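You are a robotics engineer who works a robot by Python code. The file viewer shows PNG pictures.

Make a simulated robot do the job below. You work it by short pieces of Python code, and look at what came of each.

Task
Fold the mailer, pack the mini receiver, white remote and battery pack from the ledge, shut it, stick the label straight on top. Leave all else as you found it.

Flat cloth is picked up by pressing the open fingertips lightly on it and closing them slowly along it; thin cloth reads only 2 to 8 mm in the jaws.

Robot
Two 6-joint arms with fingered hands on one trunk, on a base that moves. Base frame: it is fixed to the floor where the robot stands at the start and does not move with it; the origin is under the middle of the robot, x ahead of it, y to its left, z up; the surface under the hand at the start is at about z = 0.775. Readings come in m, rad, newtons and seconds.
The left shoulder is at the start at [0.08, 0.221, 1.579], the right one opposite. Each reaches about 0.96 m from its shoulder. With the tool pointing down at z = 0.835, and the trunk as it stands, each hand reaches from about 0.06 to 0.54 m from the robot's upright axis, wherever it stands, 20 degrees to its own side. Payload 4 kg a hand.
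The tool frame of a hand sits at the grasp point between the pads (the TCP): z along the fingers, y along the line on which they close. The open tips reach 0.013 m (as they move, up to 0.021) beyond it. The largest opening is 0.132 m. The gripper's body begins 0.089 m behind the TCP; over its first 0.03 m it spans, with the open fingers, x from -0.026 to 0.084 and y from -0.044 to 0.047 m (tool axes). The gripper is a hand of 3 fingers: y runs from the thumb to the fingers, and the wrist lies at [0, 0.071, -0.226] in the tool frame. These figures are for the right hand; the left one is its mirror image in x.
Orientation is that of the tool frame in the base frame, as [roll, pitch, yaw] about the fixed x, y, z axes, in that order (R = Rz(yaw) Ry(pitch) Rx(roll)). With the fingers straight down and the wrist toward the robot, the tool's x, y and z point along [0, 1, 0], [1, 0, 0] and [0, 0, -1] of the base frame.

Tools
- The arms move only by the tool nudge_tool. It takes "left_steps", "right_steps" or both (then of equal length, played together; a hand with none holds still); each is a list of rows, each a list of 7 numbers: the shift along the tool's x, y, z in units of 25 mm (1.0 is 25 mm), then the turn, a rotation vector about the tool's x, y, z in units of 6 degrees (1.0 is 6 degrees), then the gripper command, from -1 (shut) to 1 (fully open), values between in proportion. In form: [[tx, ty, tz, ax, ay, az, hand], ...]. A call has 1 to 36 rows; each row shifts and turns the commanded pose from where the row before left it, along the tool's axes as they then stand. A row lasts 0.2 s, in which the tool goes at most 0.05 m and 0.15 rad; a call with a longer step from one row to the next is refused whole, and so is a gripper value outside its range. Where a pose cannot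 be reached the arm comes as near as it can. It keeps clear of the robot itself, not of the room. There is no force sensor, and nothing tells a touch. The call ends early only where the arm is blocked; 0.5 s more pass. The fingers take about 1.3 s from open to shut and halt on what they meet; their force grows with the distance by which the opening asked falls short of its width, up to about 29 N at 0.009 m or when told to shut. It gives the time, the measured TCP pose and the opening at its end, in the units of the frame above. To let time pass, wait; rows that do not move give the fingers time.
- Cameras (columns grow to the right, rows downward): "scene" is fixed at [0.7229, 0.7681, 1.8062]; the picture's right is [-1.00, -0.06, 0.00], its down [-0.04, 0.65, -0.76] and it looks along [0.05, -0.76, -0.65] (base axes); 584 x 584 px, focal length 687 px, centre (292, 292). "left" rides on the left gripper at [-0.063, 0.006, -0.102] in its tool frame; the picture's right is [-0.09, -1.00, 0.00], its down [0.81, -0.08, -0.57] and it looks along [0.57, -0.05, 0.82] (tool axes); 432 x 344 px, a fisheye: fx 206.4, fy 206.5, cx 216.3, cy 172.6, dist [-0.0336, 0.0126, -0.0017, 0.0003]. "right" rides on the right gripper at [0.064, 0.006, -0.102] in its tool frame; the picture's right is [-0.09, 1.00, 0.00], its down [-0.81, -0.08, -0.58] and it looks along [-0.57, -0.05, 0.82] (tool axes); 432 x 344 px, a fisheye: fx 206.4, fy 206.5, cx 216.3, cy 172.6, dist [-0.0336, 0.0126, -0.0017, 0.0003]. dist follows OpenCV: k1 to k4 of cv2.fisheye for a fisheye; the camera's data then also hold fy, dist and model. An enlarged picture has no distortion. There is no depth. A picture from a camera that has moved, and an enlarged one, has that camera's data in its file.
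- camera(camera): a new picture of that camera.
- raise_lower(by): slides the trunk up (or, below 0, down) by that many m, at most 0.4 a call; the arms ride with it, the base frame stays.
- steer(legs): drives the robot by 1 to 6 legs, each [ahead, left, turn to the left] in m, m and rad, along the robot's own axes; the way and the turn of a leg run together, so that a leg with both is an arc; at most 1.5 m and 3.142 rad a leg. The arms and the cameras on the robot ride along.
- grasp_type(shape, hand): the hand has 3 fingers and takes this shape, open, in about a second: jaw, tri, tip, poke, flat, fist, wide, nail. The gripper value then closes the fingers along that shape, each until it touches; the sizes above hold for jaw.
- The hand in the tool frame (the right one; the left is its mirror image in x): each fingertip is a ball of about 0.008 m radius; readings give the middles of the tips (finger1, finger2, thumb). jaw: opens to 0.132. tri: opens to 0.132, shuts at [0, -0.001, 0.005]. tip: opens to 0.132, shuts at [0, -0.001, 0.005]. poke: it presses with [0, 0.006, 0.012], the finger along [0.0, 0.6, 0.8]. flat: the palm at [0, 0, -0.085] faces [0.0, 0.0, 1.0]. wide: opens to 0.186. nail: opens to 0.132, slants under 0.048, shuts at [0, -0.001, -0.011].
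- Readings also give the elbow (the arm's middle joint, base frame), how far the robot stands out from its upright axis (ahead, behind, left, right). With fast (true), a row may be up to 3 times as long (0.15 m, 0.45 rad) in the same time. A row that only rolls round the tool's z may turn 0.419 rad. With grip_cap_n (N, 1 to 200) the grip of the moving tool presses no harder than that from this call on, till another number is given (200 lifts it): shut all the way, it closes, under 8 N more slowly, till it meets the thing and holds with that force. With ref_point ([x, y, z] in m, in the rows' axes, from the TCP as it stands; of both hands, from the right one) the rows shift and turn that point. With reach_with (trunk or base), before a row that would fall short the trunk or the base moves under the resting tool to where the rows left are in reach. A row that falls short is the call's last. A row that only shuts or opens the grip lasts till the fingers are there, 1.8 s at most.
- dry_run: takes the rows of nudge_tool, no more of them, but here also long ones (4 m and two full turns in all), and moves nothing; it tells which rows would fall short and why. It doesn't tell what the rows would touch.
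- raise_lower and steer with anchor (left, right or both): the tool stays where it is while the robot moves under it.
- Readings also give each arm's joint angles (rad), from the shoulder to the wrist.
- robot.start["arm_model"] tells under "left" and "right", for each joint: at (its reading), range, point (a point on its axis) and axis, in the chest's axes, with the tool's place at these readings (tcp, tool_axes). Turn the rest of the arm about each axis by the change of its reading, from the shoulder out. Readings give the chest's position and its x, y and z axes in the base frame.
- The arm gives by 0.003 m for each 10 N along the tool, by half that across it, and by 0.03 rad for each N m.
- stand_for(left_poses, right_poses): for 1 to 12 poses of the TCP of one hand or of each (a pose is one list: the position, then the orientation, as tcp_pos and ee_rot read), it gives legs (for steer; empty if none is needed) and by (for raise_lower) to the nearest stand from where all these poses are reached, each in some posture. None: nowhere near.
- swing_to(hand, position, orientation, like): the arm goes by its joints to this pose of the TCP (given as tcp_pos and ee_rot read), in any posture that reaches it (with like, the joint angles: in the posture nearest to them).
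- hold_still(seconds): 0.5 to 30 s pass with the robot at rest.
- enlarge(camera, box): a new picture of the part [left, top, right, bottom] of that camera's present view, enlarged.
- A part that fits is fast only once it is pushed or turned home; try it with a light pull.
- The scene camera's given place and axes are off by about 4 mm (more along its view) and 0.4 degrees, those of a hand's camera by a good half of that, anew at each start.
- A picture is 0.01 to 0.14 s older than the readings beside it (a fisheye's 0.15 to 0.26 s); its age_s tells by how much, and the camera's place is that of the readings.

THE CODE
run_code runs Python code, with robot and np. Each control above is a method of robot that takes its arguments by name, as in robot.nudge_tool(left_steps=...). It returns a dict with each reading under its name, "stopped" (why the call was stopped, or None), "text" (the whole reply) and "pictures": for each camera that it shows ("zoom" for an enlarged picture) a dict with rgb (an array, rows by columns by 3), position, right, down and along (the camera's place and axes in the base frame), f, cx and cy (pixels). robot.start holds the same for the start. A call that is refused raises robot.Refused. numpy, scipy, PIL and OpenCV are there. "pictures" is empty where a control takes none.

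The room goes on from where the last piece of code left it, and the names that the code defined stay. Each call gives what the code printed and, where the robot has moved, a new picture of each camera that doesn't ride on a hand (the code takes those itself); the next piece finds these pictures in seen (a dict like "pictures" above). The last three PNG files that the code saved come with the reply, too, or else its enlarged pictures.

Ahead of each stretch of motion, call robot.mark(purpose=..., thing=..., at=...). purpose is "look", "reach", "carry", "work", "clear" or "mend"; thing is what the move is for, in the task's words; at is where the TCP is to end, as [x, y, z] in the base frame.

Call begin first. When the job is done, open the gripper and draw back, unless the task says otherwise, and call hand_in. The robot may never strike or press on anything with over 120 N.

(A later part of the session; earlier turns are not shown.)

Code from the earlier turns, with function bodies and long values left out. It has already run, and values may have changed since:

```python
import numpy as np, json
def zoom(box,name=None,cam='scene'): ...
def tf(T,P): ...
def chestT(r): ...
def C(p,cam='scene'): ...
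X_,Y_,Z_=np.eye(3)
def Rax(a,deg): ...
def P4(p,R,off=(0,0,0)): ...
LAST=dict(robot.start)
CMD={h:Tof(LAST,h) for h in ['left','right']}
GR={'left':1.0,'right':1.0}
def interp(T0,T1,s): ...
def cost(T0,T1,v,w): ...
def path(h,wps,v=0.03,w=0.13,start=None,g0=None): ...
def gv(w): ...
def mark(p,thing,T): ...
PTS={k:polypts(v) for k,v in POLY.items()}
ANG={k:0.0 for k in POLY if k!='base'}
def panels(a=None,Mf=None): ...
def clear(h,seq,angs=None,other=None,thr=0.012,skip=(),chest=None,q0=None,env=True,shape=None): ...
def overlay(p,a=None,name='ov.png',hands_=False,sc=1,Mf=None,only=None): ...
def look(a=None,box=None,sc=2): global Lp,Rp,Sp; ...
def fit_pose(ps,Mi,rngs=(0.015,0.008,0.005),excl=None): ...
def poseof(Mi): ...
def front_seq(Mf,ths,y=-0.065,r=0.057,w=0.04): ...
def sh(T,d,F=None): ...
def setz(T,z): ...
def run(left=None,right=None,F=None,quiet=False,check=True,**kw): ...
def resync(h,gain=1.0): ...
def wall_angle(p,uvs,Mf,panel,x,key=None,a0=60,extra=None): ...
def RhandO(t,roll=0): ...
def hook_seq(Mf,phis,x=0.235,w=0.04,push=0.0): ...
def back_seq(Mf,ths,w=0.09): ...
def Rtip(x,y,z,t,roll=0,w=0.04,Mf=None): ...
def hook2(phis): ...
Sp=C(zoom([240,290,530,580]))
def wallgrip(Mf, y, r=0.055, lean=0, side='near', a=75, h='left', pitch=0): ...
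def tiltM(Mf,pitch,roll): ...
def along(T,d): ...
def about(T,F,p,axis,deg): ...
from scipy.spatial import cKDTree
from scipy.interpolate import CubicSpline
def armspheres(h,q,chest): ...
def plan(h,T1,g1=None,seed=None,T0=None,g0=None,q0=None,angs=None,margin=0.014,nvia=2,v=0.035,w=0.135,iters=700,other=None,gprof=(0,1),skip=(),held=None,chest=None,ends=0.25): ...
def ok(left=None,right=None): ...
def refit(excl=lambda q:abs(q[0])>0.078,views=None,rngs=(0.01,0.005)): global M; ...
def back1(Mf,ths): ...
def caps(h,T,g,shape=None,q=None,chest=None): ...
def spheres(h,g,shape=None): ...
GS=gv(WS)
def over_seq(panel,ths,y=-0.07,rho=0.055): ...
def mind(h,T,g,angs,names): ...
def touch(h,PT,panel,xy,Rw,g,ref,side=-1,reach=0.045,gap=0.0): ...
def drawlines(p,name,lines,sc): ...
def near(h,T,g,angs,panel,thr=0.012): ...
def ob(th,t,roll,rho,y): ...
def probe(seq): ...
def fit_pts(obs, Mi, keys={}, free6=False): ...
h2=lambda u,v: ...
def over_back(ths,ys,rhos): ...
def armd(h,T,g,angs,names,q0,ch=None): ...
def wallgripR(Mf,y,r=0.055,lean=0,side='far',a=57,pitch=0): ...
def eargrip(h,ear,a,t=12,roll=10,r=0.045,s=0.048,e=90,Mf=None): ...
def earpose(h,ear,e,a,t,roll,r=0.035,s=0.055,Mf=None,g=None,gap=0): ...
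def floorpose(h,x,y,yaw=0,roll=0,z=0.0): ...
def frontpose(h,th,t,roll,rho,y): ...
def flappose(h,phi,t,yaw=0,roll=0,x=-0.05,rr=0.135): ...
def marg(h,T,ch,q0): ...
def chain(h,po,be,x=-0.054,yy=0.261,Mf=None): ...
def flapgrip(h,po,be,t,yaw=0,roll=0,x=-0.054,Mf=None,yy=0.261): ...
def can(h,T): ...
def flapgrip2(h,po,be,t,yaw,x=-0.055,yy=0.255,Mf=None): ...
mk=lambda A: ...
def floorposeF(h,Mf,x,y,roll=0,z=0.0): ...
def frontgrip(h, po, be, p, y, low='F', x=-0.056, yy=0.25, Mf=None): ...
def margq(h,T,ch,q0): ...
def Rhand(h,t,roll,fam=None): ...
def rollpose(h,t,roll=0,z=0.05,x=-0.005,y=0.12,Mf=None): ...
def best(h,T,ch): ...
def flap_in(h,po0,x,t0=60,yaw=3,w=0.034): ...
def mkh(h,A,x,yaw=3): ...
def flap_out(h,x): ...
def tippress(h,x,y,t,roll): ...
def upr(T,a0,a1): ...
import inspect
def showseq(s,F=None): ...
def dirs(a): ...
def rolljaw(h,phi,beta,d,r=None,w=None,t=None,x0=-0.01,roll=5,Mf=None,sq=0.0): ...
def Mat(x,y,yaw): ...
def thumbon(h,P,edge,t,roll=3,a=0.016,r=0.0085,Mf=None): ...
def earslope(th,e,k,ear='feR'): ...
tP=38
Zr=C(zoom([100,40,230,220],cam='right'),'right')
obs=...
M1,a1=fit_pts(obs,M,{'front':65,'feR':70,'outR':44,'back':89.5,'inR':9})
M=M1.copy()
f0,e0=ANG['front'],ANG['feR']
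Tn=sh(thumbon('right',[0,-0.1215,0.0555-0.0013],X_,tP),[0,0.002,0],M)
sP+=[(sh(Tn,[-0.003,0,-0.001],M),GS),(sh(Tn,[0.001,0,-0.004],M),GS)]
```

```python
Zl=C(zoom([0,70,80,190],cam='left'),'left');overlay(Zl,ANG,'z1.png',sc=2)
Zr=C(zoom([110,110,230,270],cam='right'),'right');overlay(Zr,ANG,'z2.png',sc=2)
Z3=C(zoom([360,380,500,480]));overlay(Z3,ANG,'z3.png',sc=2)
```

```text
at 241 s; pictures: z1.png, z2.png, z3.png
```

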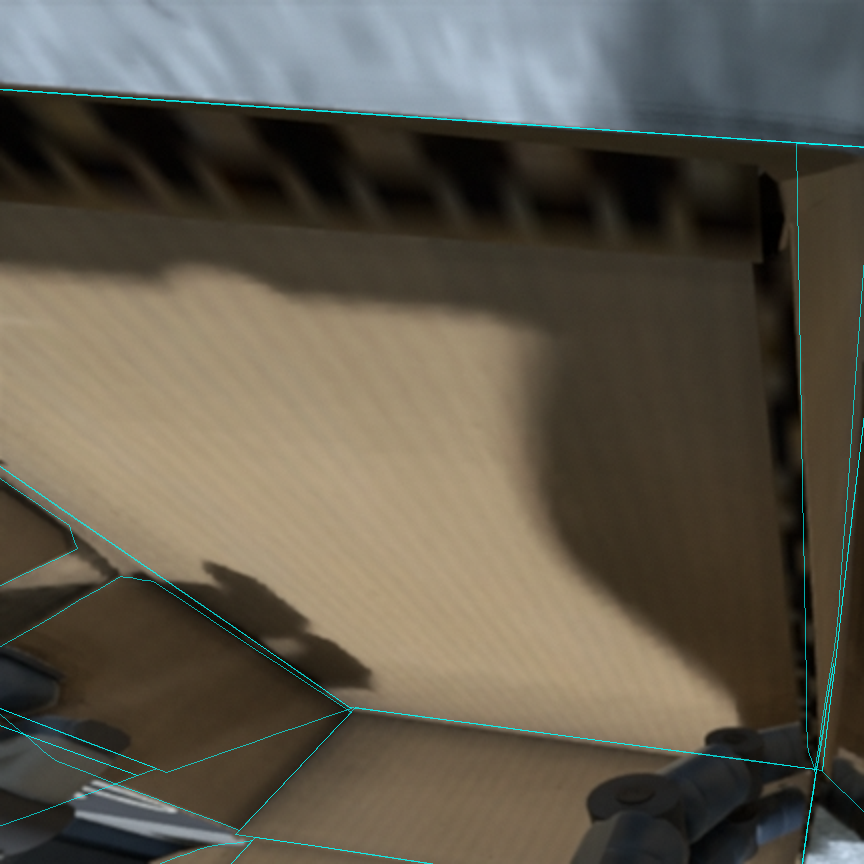

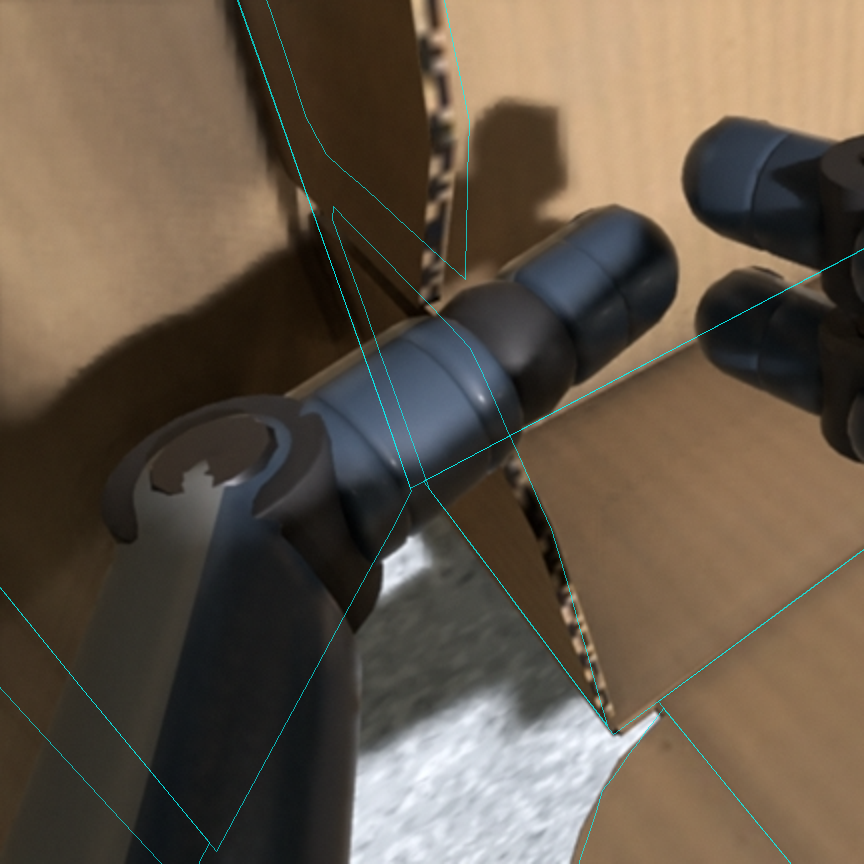

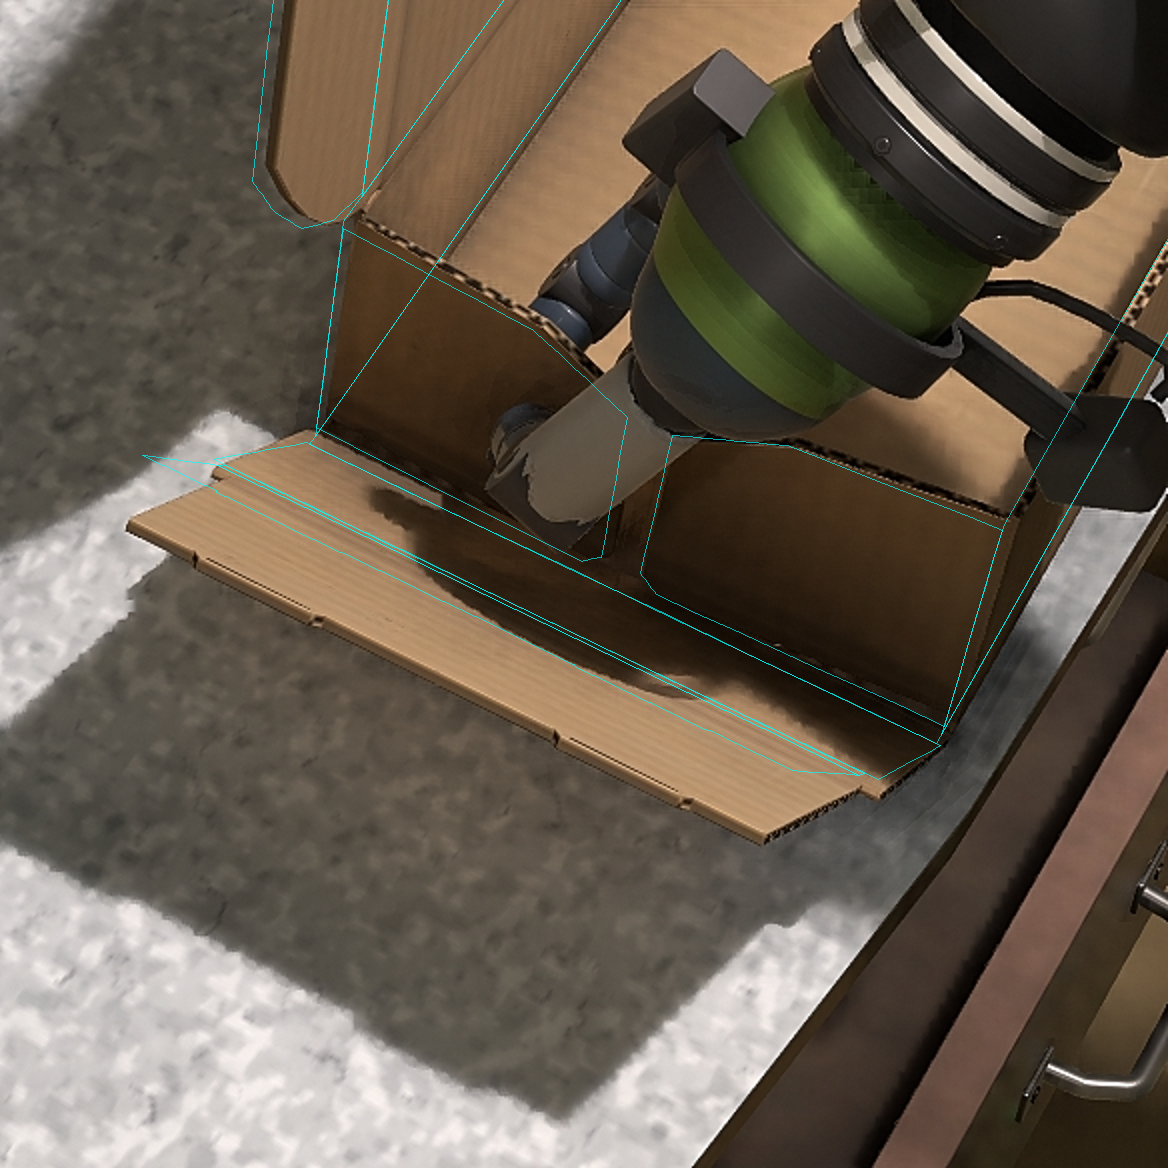

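```python
obs=[(Z3,'inL',(0.072,0.275),h2(127,522)),(Z3,'inL',(-0.072,0.275),h2(767,832)),(Z3,'outL',(-0.0775,0.198),h2(879,790)),(Z3,'outL',(0.0775,0.198),h2(213,470)),(Z3,'back',(0.1495,0.1215,0),h2(358,217)),(Z3,'front',(-0.1495,0.1215,0),h2(1015,516)),
(Rp,'front',(-0.1495,-0.1215,0),h2(318,53)),(Rp,'back',(0.1495,-0.1215,0),h2(400,514)),(Rp,'base',(0.0765,0.1215),h2(600,263)),(Rp,'inL',(-0.072,0.275),h2(768,122)),(Lp,'inL',(0.072,0.275),h2(690,533)),(Lp,'back',(0.1495,0.1215,0),h2(415,468))]
M1,a1=fit_pts(obs,M,{'front':89,'outL':35,'inL':3,'back':89.5})
M=M1.copy();ANG.update({k:float(v) for k,v in a1.items()})
def fangs(h,phi,beta):
    n='L' if h=='left' else 'R';return {'out'+n:phi,'sp'+n:beta/2,'in'+n:beta/2}
def fingers_on(h,T,g,phi,beta,gap=0.0):
    n='L' if h=='left' else 'R';PT=panels(fangs(h,phi,beta))['in'+n];tree=cKDTree(tf(PT,PTS['in'+n]));Cc,Rr=spheres(h,g);m=(Cc[:,1]>-0.002)&(Cc[:,2]>-0.095)
    T=T.copy();T[:3,3]-=PT[:3,2]*0.05
    for _ in range(40):
        d=(tree.query(tf(T,Cc[m]))[0]-Rr[m]).min()-0.0015-gap;T[:3,3]+=PT[:3,2]*d*0.9
    return T
def rollrows(h,ph0,x0=0.0,roll=5):
    R1=[(ph0,6,.052,.014,46),(ph0+(62-ph0)*0.5,9,.052,.02,48),(62,14,.052,.03,50),(74,26,.052,.044,52),(83,44,.053,.058,52)]
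    out=[];A=[]
    for ph,be,d,w,t in R1:
        T,g,_,_=rolljaw(h,ph,be,d,None,w,t,x0=x0,roll=roll);out.append((fingers_on(h,T,g,ph,be),g));A.append(fangs(h,ph,be))
    for ph,be,d,r in [(88,64,.054,.056),(90,85,.052,.055),(90,110,.05,.051),(90,135,.048,.044),(90,158,.046,.036),(90,172,.045,.031)]:
        T,g,t,w=rolljaw(h,ph,be,d,r,x0=x0,roll=roll);out.append((T,g));A.append(fangs(h,ph,be))
    return out,A
KL,AL=rollrows('left',ANG['outL']);showseq(KL)
for (T,g),a in zip(KL,AL): print({k:round(v*1000) for k,v in mind('left',T,g,a,['outL','spL','inL','feL','beL','lid','dustL','front']).items()},can('left',T))
```

```text
res [[-1.8, -2.1], [3.8, 0.7], [-0.1, -0.6], [-0.2, 0.5], [-0.6, 3.1], [-2.7, 0.9], [-6.8, -0.5], [-1.3, 0.6], [-1.0, 0.8], [-0.1, -3.2], [1.7, -0.2], [-0.1, -3.6]] (array([-0.0869, -0.14  , -0.0005]), np.float64(1.4)) [ 0. -0.  0.] {'front': np.float64(88.9), 'outL': np.float64(38.3), 'inL': np.float64(-1.9), 'back': np.float64(91.3)}
0 [0.0006 0.258  0.0587] z [ 0.06 -0.72 -0.69] y [-0.06 -0.69  0.72] w 0.014
1 [0.0009 0.2354 0.0858] z [ 0.06 -0.74 -0.67] y [-0.06 -0.67  0.74] w 0.020
2 [0.0013 0.2058 0.1038] z [ 0.06 -0.77 -0.64] y [-0.07 -0.64  0.76] w 0.030
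3 [0.0018 0.1714 0.1101] z [ 0.05 -0.79 -0.61] y [-0.07 -0.62  0.79] w 0.044
4 [0.0023 0.1372 0.1036] z [ 0.05 -0.79 -0.61] y [-0.07 -0.62  0.79] w 0.058
5 [0.0021 0.1113 0.0883] z [ 0.06 -0.72 -0.69] y [-0.06 -0.7   0.72] w 0.062
6 [0.0012 0.1034 0.0784] z [ 0.08 -0.5  -0.86] y [-0.04 -0.87  0.5 ] w 0.057
7 [0.0003 0.1021 0.0651] z [ 0.08 -0.27 -0.96] y [-0.02 -0.96  0.27] w 0.050
8 [-0.0002  0.1056  0.0514] z [ 0.09 -0.08 -0.99] y [-0.01 -1.    0.08] w 0.039
9 [-0.0005  0.1122  0.0408] z [ 0.09  0.01 -1.  ] y [ 0.   -1.   -0.01] w 0.024
10 [-0.0004  0.1174  0.0358] z [ 0.09  0.01 -1.  ] y [ 0.   -1.   -0.01] w 0.014
{'outL': 54, 'spL': 48, 'inL': 2, 'feL': 111, 'beL': 111, 'lid': 135, 'dustL': 95, 'front': 129, 'table': 36} ok
{'outL': 49, 'spL': 43, 'inL': 2, 'feL': 90, 'beL': 90, 'lid': 113, 'dustL': 70, 'front': 109, 'table': 60} ok
{'outL': 48, 'spL': 42, 'inL': 1, 'feL': 69, 'beL': 72, 'lid': 86, 'dustL': 55, 'front': 91, 'table': 74} ok
{'outL': 36, 'spL': 35, 'inL': 2, 'feL': 58, 'beL': 59, 'lid': 61, 'dustL': 53, 'front': 81, 'table': 74} ok
{'outL': 16, 'spL': 16, 'inL': 2, 'feL': 29, 'beL': 28, 'lid': 53, 'dustL': 53, 'front': 78, 'table': 62} ok
{'outL': 2, 'spL': 12, 'inL': 1, 'feL': 8, 'beL': 4, 'lid': 53, 'dustL': 36, 'front': 69, 'table': 47} ok
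{'outL': 2, 'spL': 12, 'inL': 0, 'feL': 6, 'beL': 2, 'lid': 54, 'dustL': 27, 'front': 60, 'table': 46} ok
{'outL': 2, 'spL': 14, 'inL': 1, 'feL': 4, 'beL': 2, 'lid': 36, 'dustL': 29, 'front': 56, 'table': 42} ok
{'outL': 2, 'spL': 15, 'inL': 1, 'feL': 4, 'beL': 2, 'lid': 30, 'dustL': 30, 'front': 54, 'table': 35} ok
{'outL': 2, 'spL': 19, 'inL': 1, 'feL': 3, 'beL': 3, 'lid': 31, 'dustL': 31, 'front': 52, 'table': 25} ok
{'outL': 1, 'spL': 22, 'inL': 2, 'feL': 3, 'beL': 2, 'lid': 31, 'dustL': 31, 'front': 48, 'table': 20} ok
at 241 s; pictures: scene
```

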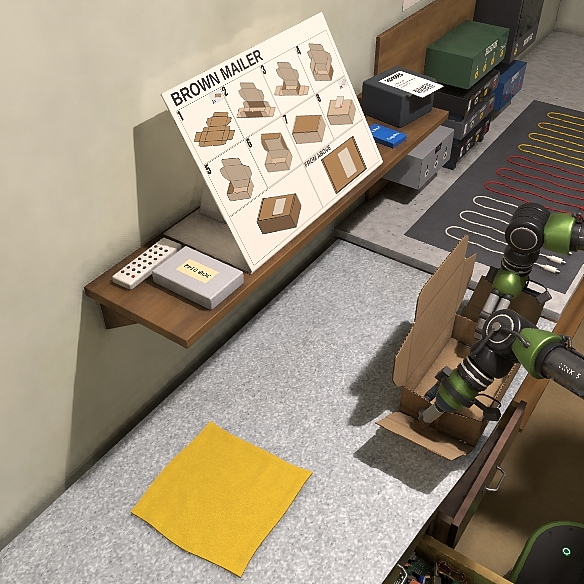

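```python
ANG.update(back=89.7,front=89,outL=37.5,spL=2,inL=1,beL=89,feL=88)
nL=panels()['inL'][:3,2]
Tpre=KL[0][0].copy();Tpre[:3,3]-=nL*0.012;Tpre=along(Tpre,-0.008)
T0=CMD['left'];T0u=sh(T0,[0,0,0.003],M);T1=along(T0u,-0.02);T2=along(T0u,-0.045)
rel=[(T0,-1),(T0u,gv(0.016)),(T1,gv(0.018)),(T2,gv(0.018))]
s2=plan('left',Tpre,KL[0][1],T0=T2,g0=gv(0.018),margin=0.012,iters=600,v=0.04,nvia=3)
sL=rel+s2;showseq(sL);clear('left',sL,other=(CMD['right'],GS))
sR=[(sh(CMD['right'],[0.0005,0,-0.002],M),GS)]
ok(left=sL,right=sR)
```

```text
plan left len 0.299 viol 0.0000 lim 0.000 mind [10, 23, 24, 22, 20, 19, 18, 19, 19, 20, 21, 22, 23, 21, 17, 15, 13, 12, 14, 17, 19, 17, 15, 11, 10, 10]
0 [0.0228 0.1256 0.04  ] z [ 0.44 -0.11 -0.89] y [-0.06 -0.99  0.1 ] w 0.000
1 [0.0228 0.1256 0.043 ] z [ 0.44 -0.11 -0.89] y [-0.06 -0.99  0.1 ] w 0.016
2 [0.014  0.1279 0.0608] z [ 0.44 -0.11 -0.89] y [-0.06 -0.99  0.1 ] w 0.018
3 [0.003  0.1308 0.0831] z [ 0.44 -0.11 -0.89] y [-0.06 -0.99  0.1 ] w 0.018
4 [0.0093 0.1483 0.0896] z [ 0.4  -0.21 -0.89] y [-0.17 -0.97  0.15] w 0.018
5 [0.0166 0.1706 0.1016] z [ 0.38 -0.29 -0.88] y [-0.29 -0.94  0.18] w 0.018
6 [0.0255 0.1952 0.1159] z [ 0.4  -0.35 -0.85] y [-0.41 -0.9   0.17] w 0.017
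7 [0.0377 0.2153 0.1273] z [ 0.45 -0.4  -0.8 ] y [-0.49 -0.86  0.16] w 0.017
8 [0.0522 0.2216 0.1303] z [ 0.52 -0.47 -0.71] y [-0.52 -0.84  0.17] w 0.017
9 [0.0651 0.2228 0.1293] z [ 0.59 -0.52 -0.62] y [-0.51 -0.83  0.22] w 0.017
10 [0.0758 0.2259 0.1273] z [ 0.65 -0.55 -0.53] y [-0.48 -0.83  0.28] w 0.016
11 [0.0832 0.2387 0.1248] z [ 0.71 -0.55 -0.44] y [-0.43 -0.83  0.34] w 0.016
12 [0.0691 0.2695 0.1244] z [ 0.67 -0.54 -0.51] y [-0.43 -0.84  0.32] w 0.015
13 [0.0526 0.2818 0.1161] z [ 0.58 -0.55 -0.6 ] y [-0.44 -0.83  0.33] w 0.015
14 [0.0396 0.2852 0.1018] z [ 0.48 -0.57 -0.66] y [-0.43 -0.81  0.39] w 0.015
15 [0.03   0.2839 0.087 ] z [ 0.39 -0.61 -0.69] y [-0.39 -0.79  0.47] w 0.015
16 [0.0218 0.281  0.0745] z [ 0.3  -0.64 -0.71] y [-0.33 -0.76  0.55] w 0.014
17 [0.0143 0.2776 0.0649] z [ 0.21 -0.67 -0.71] y [-0.25 -0.74  0.62] w 0.014
18 [0.0071 0.2743 0.0584] z [ 0.14 -0.7  -0.7 ] y [-0.16 -0.72  0.68] w 0.014
19 [0.0002 0.2715 0.0551] z [ 0.06 -0.72 -0.69] y [-0.06 -0.69  0.72] w 0.014
left 20 rows; max err 0.0000 margins [1.4  0.86 0.77 2.11 0.59 0.79] maxstep 0.24 q_end [ 0.44  0.05  0.    1.3   0.13 -1.32 -2.02]
  ftip-beL -3@0; ttip-beL 4@0; nail-beL 6@0; nail-outL 7@1; ftip-feL 9@2; f2-beL 9@0; f2-inL 10@18; ttip-outL 11@1; ftip-inL 11@18
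['every row is in reach']
at 241 s; pictures: scene
```

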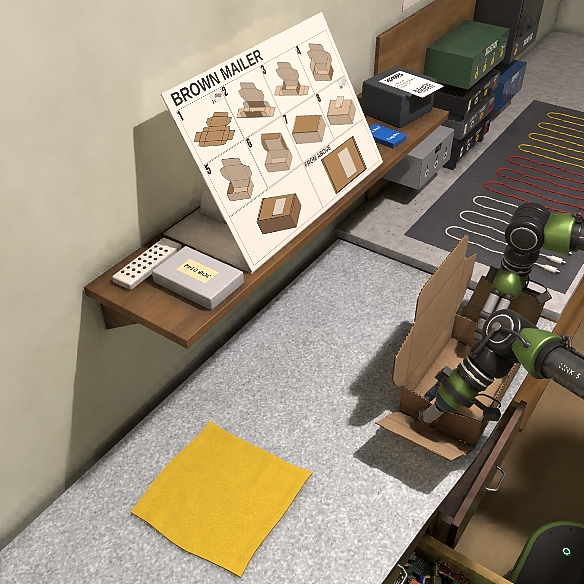

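```python
from scipy.spatial.transform import Slerp
def arc(h,T0,g0,vias,T1,g1,v=0.04,w=0.13,F=None,rs=None,gs=None):
    """spline through via positions (frame F); orientation slerped (rs: share at each via)"""
    F=M if F is None else F
    P=np.array([T0[:3,3]]+[tf(F,p) for p in vias]+[T1[:3,3]]);s=np.r_[0,np.cumsum(np.linalg.norm(np.diff(P,axis=0),axis=1))];s/=s[-1]
    cs=CubicSpline(s,P,bc_type='natural');rk=s if rs is None else np.r_[0,rs,1];gk=g0+(g1-g0)*s if gs is None else np.r_[g0,gs,g1]
    from scipy.interpolate import PchipInterpolator as PI
    rf=PI(s,rk);ss=np.linspace(0,1,201)
    def at(u):
        T=interp(T0,T1,float(rf(u)));T[:3,3]=cs(u);return T
    Ts=[at(u) for u in ss];c=np.r_[0,np.cumsum([cost(Ts[i],Ts[i+1],v,w) for i in range(200)])];n=max(1,int(np.ceil(c[-1])))
    out=[(at(u),float(np.interp(u,s,gk))) for u in np.interp(c[-1]*np.arange(1,n+1)/n,c,ss)];out[-1]=(T1,g1);return out
def dense(h,seq,T0=None,g0=None,k=3):
    T0=CMD[h] if T0 is None else T0;g0=GR[h] if g0 is None else g0;o=[]
    for T,g in seq:
        o+=[(interp(T0,T,i/k),g0+(g-g0)*i/k) for i in range(1,k+1)];T0,g0=T,g
    return o
s2=arc('left',T2,gv(0.018),[(0.0,0.165,0.118),(0,0.225,0.143),(0,0.275,0.125),(0,0.285,0.085)],Tpre,KL[0][1],v=0.038)
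sL=rel+s2;showseq(sL);clear('left',dense('left',sL)[6:],other=(CMD['right'],GS),thr=0.02);ok(left=sL,right=sR)
```

```text
0 [0.0228 0.1256 0.04  ] z [ 0.44 -0.11 -0.89] y [-0.06 -0.99  0.1 ] w 0.000
1 [0.0228 0.1256 0.043 ] z [ 0.44 -0.11 -0.89] y [-0.06 -0.99  0.1 ] w 0.016
2 [0.014  0.1279 0.0608] z [ 0.44 -0.11 -0.89] y [-0.06 -0.99  0.1 ] w 0.018
3 [0.003  0.1308 0.0831] z [ 0.44 -0.11 -0.89] y [-0.06 -0.99  0.1 ] w 0.018
4 [0.0006 0.1546 0.1088] z [ 0.39 -0.21 -0.9 ] y [-0.08 -0.98  0.2 ] w 0.017
5 [-0.0004  0.1824  0.13  ] z [ 0.33 -0.31 -0.89] y [-0.09 -0.95  0.3 ] w 0.017
6 [-0.0001  0.2152  0.142 ] z [ 0.28 -0.4  -0.87] y [-0.1  -0.92  0.39] w 0.016
7 [0.0001 0.25   0.1403] z [ 0.23 -0.49 -0.84] y [-0.1  -0.87  0.48] w 0.016
8 [-0.      0.2781  0.1207] z [ 0.17 -0.57 -0.8 ] y [-0.09 -0.82  0.56] w 0.015
9 [-0.      0.2853  0.0871] z [ 0.12 -0.65 -0.75] y [-0.08 -0.76  0.64] w 0.015
10 [0.0002 0.2715 0.0551] z [ 0.06 -0.72 -0.69] y [-0.06 -0.69  0.72] w 0.014
left 27 rows; max err 0.0000 margins [1.4  0.91 0.68 2.12 0.59 0.99] maxstep 0.08 q_end [ 0.44  0.05  0.    1.3   0.13 -1.32 -2.02]
  ftip-beL 4@2; ftip-feL 6@3; f2-inL 10@26; nail-outL 11@0; nail-beL 11@4; ftip-inL 12@25; nail-feL 13@5; ttip-beL 13@0; ttip-outL 15@0; f2-beL 16@0; t2-outL 16@0; t2-spL 17@0; f2-feL 17@1; nail-inL 17@21; t1-inL 18@0; t2-inL 18@0; ttip-spL 20@0
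['every row is in reach']
at 241 s; pictures: scene
```

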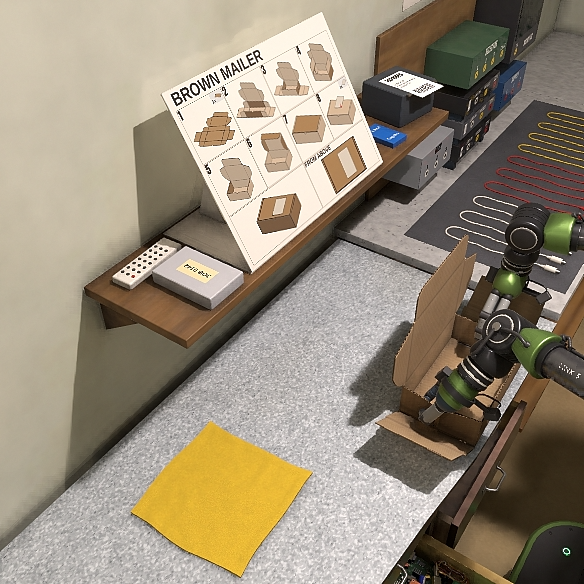

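```python
mark('reach','mailer: left inner wall',Tpre)
run(left=sL,right=sR,F=M)
look(ANG,box=[350,230,584,500]);print(np.round(LAST['right_fingertips'],4))
```

```text
left tcp [-0.0031  0.2688  0.0567] meas-cmd(mm) [-3.2 -2.7  1.6] ang 0.12 w 0.0143 tips [[-0.0159, 0.2549, 0.0628], [0.0086, 0.2552, 0.0649], [-0.002, 0.277, 0.0423]]
right tcp [-0.0012 -0.0947  0.0702] meas-cmd(mm) [-1.2 -0.9  7.3] ang 0.68 w 0.004 tips [[-0.0125, -0.0824, 0.0701], [0.0105, -0.0834, 0.0731], [-0.0002, -0.1011, 0.061]]
stopped None clock 244.6
chest tilt [ 0.0001 -0.0009]
[[ 0.0114  0.0101  0.007 ]
 [-0.0118  0.0104  0.0051]
 [-0.0005 -0.0107  0.0035]]
at 245 s; pictures: scene, s.png, l.png, r.png
```

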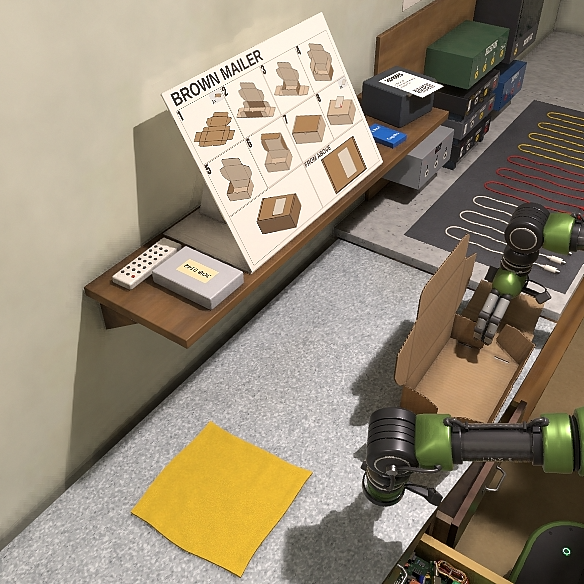

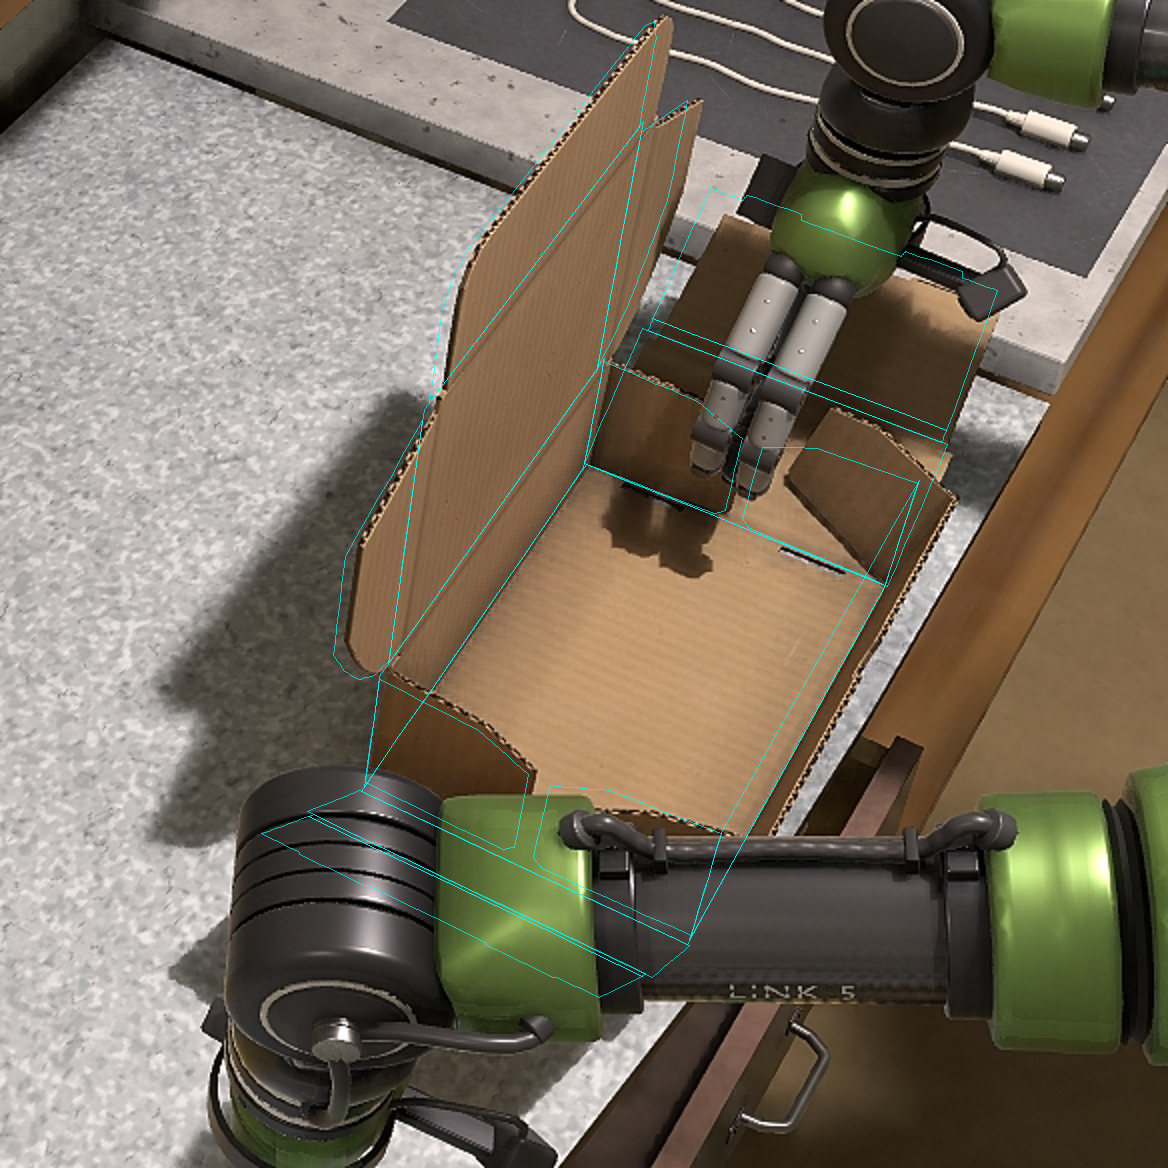

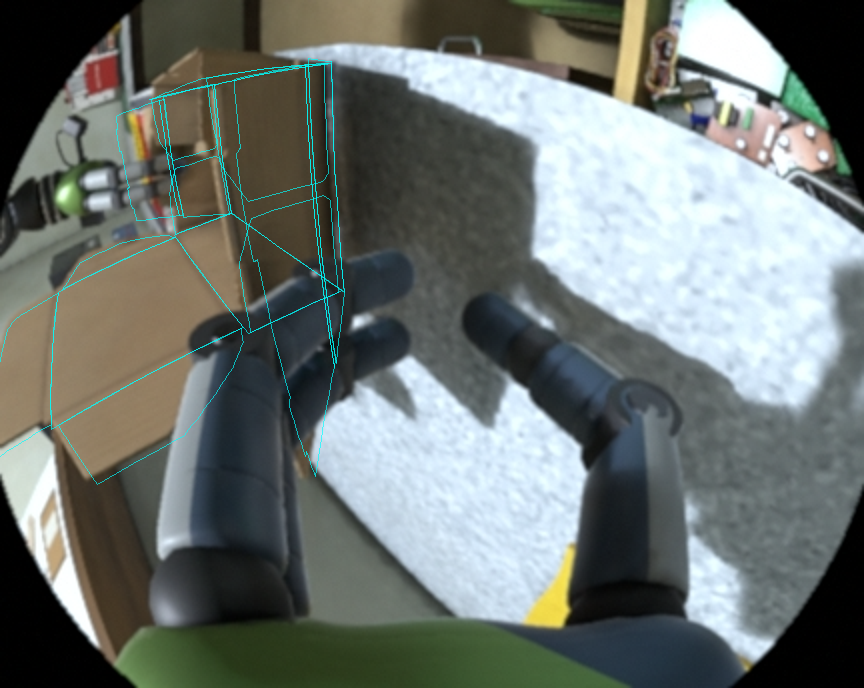

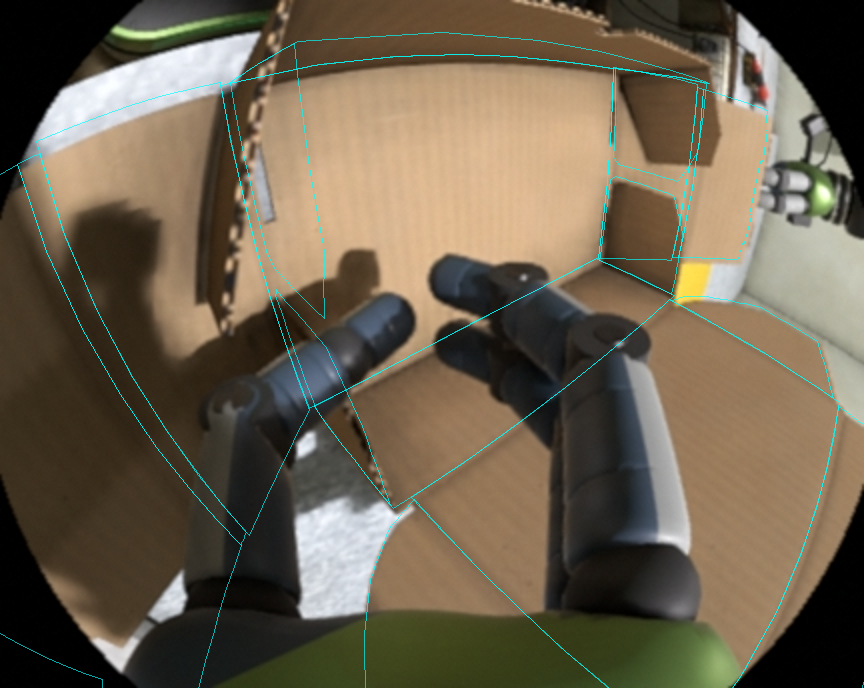

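```python
obs=[(Sp,'base',(0.0765,-0.1225),h2(590,467)),(Sp,'base',(-0.04,-0.117),h2(814,561)),(Sp,'front',(-0.1495,-0.1215,0),h2(954,497)),(Sp,'back',(0.1495,0.1215,0),h2(391,668)),(Sp,'beL',(0.132,0.1935,0),h2(534,772)),(Sp,'feR',(-0.132,-0.1935,0),h2(832,411)),(Sp,'inR',(0.072,-0.275),h2(724,216)),
(Rp,'back',(0.1495,-0.1215,0),h2(396,508)),(Rp,'base',(0.0765,0.1215),h2(600,262)),(Rp,'inL',(-0.072,0.275),h2(768,112)),(Rp,'feR',(-0.132,-0.1935,0),h2(226,334)),(Rp,'feL',(-0.132,0.1935,0),h2(711,166)),(Rp,'beL',(0.132,0.1935,0),h2(673,200)),(Lp,'inL',(0.072,0.275),h2(302,478)),(Lp,'front',(-0.1495,0.1215,0),h2(199,50))]
M1,a1=fit_pts(obs,M,{'front':66,'outL':38,'back':89.5,'beL':88,'feL':70,'feR':70,'outR':38})
for p,n in ((Sp,'s.png'),(Lp,'l.png'),(Rp,'r.png')): overlay(p,a1,n,sc=2,Mf=M1)
R0x=np.array([[0,1,0],[1,0,0],[0,0,-1.]]).T
def Rx_(h,t,rho,yaw=0):
    sy=1 if h=='left' else -1
    return Rax(Z_,yaw)@Rax(Y_,-rho)@Rax(X_,-sy*t)@R0x
print(Rx_('left',20,14).round(2))
ch=chestT(LAST)
for t in (10,20,30,40):
  for yaw in (0,-10):
    T=M1@P4([-0.028,0.11,0.07],Rx_('left',t,14,yaw));print(t,yaw,marg('left',T,ch,LAST['left_joint angles']),can('left',T))
```

```text
res [[-0.4, -1.9], [-1.8, 0.7], [0.2, -0.5], [-3.8, 3.1], [-0.6, -0.2], [-2.7, -0.2], [-0.1, 0.0], [-3.6, 0.2], [-1.7, -1.0], [1.2, 0.4], [-0.4, -8.0], [-3.4, -1.1], [-1.1, -2.5], [0.3, -2.1], [2.5, 0.1]] (array([-0.0874, -0.1415, -0.0005]), np.float64(1.06)) [ 0. -0.  0.] {'front': np.float64(76.9), 'outL': np.float64(38.7), 'back': np.float64(90.4), 'beL': np.float64(90.6), 'feL': np.float64(74.5), 'feR': np.float64(69.6), 'outR': np.float64(24.0)}
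[[ 0.08  0.97  0.23]
 [ 0.94  0.   -0.34]
 [-0.33  0.24 -0.91]]
10 0 0.11(J6) ok
10 -10 0.07(J6) ok
20 0 0.12(J6) ok
20 -10 0.07(J6) ok
30 0 0.11(J6) ok
30 -10 0.06(J6) ok
40 0 0.10(J6) ok
40 -10 0.05(J6) ok
at 245 s; pictures: scene, s.png, l.png, r.png
```

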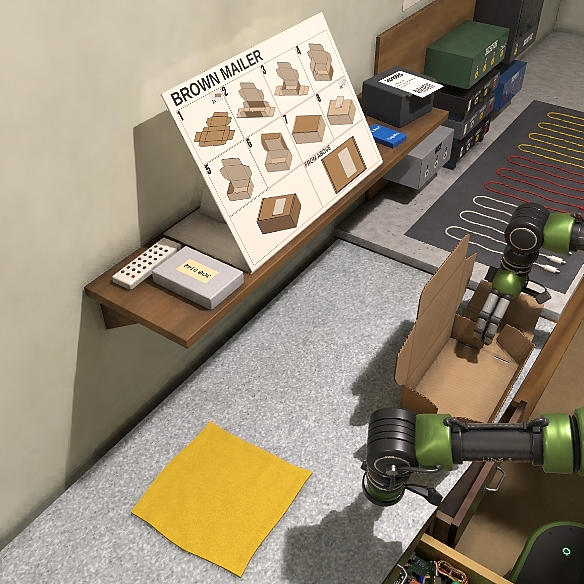

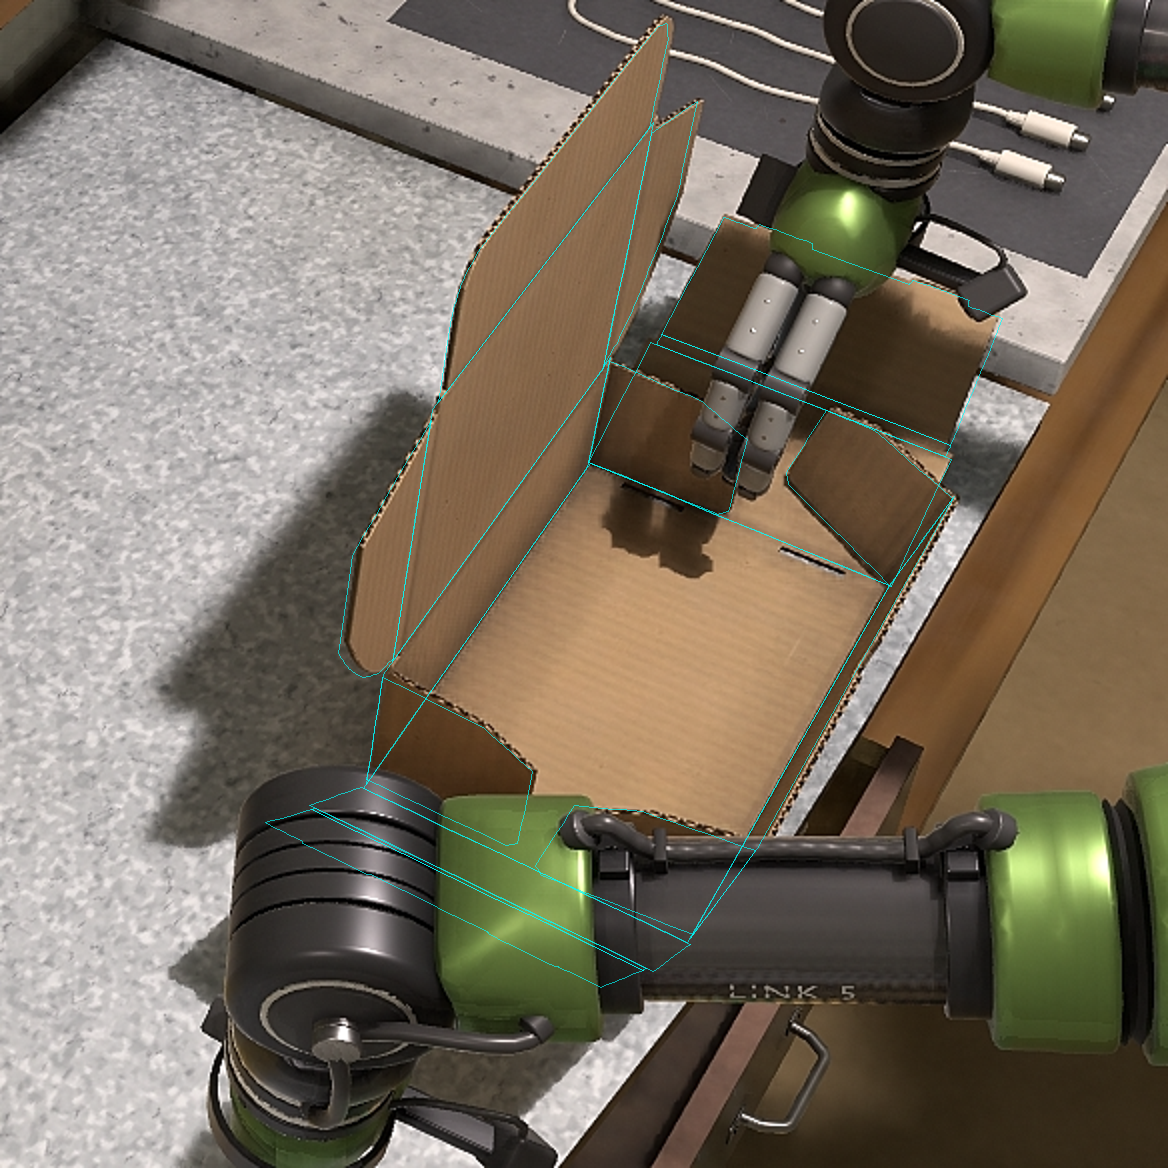

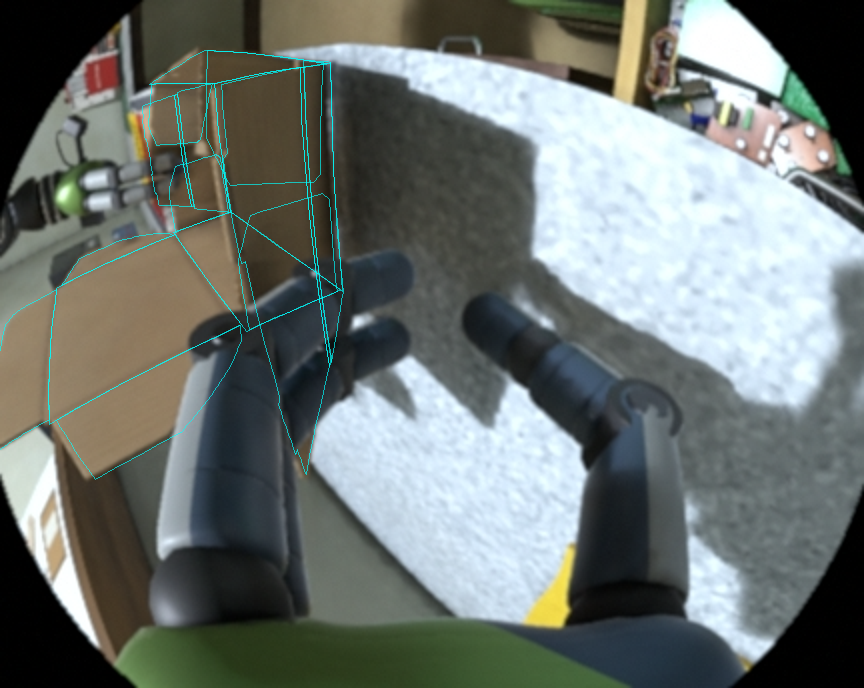

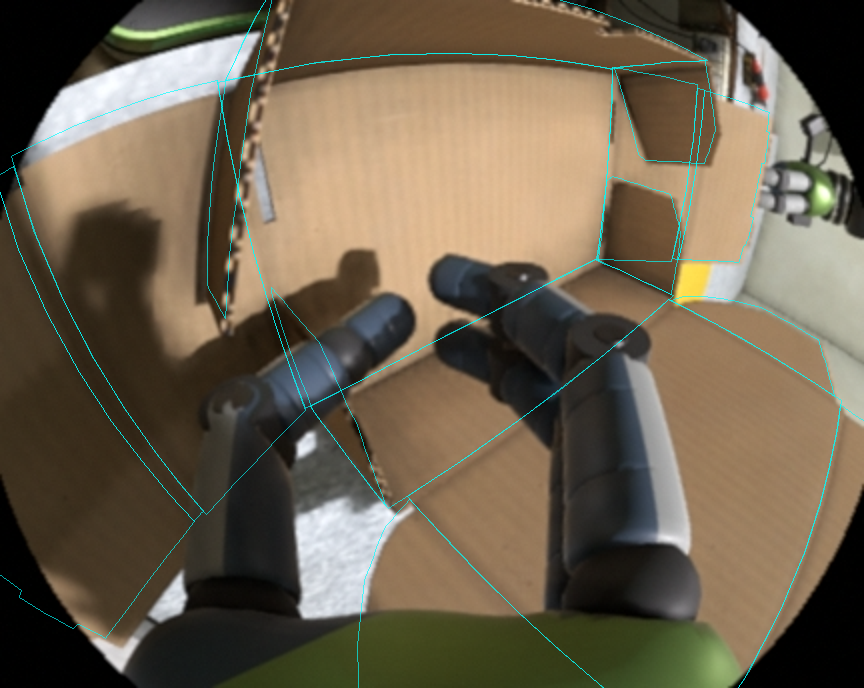

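```python
M=M1.copy();ANG.update({k:float(v) for k,v in a1.items()});ANG['back']=90;ANG['beR']=85
KL,AL=rollrows('left',ANG['outL'])
KL=[(sh(T,[0.002,0.002,-0.001],M),g) for T,g in KL]
sL=path('left',KL[:9],v=0.02,w=0.12)
showseq(sL);clear('left',sL[-8:],angs=AL[8],other=(CMD['right'],GS),skip=('outL','inL','spL','feL','beL'),thr=0.03)
if ok(left=sL):
    mark('work','mailer: roll the left inner wall',sL[-1][0])
    run(left=sL,F=M)
    ANG.update(AL[8]);ANG['feL']=90
    look(ANG,box=[380,230,584,480])
```

```text
0 [0.0026 0.2594 0.0586] z [ 0.06 -0.72 -0.69] y [-0.06 -0.69  0.72] w 0.014
1 [0.0028 0.2482 0.0719] z [ 0.06 -0.73 -0.68] y [-0.06 -0.68  0.73] w 0.017
2 [0.0029 0.2371 0.0852] z [ 0.06 -0.74 -0.67] y [-0.06 -0.67  0.74] w 0.020
3 [0.0031 0.2225 0.094 ] z [ 0.06 -0.75 -0.65] y [-0.07 -0.66  0.75] w 0.025
4 [0.0033 0.2078 0.1028] z [ 0.06 -0.77 -0.64] y [-0.07 -0.64  0.76] w 0.030
5 [0.0035 0.1906 0.1059] z [ 0.05 -0.78 -0.63] y [-0.07 -0.63  0.77] w 0.037
6 [0.0038 0.1734 0.1091] z [ 0.05 -0.79 -0.61] y [-0.07 -0.62  0.79] w 0.044
7 [0.004  0.1563 0.1059] z [ 0.05 -0.79 -0.61] y [-0.07 -0.62  0.79] w 0.051
8 [0.0043 0.1392 0.1026] z [ 0.05 -0.79 -0.61] y [-0.07 -0.62  0.79] w 0.058
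9 [0.0042 0.1263 0.095 ] z [ 0.06 -0.75 -0.65] y [-0.07 -0.66  0.75] w 0.060
10 [0.0041 0.1133 0.0873] z [ 0.06 -0.72 -0.69] y [-0.06 -0.7   0.72] w 0.062
11 [0.0038 0.1107 0.084 ] z [ 0.07 -0.65 -0.76] y [-0.06 -0.76  0.65] w 0.060
12 [0.0035 0.1081 0.0807] z [ 0.07 -0.58 -0.81] y [-0.05 -0.82  0.57] w 0.059
13 [0.0032 0.1054 0.0774] z [ 0.08 -0.5  -0.86] y [-0.04 -0.87  0.5 ] w 0.057
14 [0.0029 0.105  0.073 ] z [ 0.08 -0.42 -0.9 ] y [-0.04 -0.91  0.42] w 0.055
15 [0.0026 0.1045 0.0685] z [ 0.08 -0.35 -0.93] y [-0.03 -0.94  0.35] w 0.052
16 [0.0023 0.1041 0.0641] z [ 0.08 -0.27 -0.96] y [-0.02 -0.96  0.27] w 0.050
17 [0.0021 0.1058 0.0572] z [ 0.09 -0.18 -0.98] y [-0.02 -0.98  0.18] w 0.044
18 [0.0018 0.1076 0.0504] z [ 0.09 -0.08 -0.99] y [-0.01 -1.    0.08] w 0.039
left 8 rows; max err 0.0000 margins [1.42 1.1  1.02 2.28 0.37 1.51] maxstep 0.10 q_end [-0.44  0.06  0.    1.34 -0.58 -1.63 -1.04]
  strap-dustL 30@2
['every row is in reach']
left tcp [0.0029 0.1051 0.051 ] meas-cmd(mm) [ 1.1 -2.5  0.6] ang 0.23 w 0.0374 tips [[-0.009, 0.0785, 0.0476], [0.015, 0.078, 0.0488], [0.0034, 0.1318, 0.0453]]
right tcp [-0.0012 -0.0947  0.0646] meas-cmd(mm) [-2.3 -2.4  1.7] ang 0.29 w 0.0028 tips [[-0.0126, -0.0825, 0.0647], [0.0104, -0.0833, 0.0676], [-0.0009, -0.1005, 0.0538]]
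stopped None clock 249.0
chest tilt [-0.0018  0.0002]
at 249 s; pictures: scene, s.png, l.png, r.png
```

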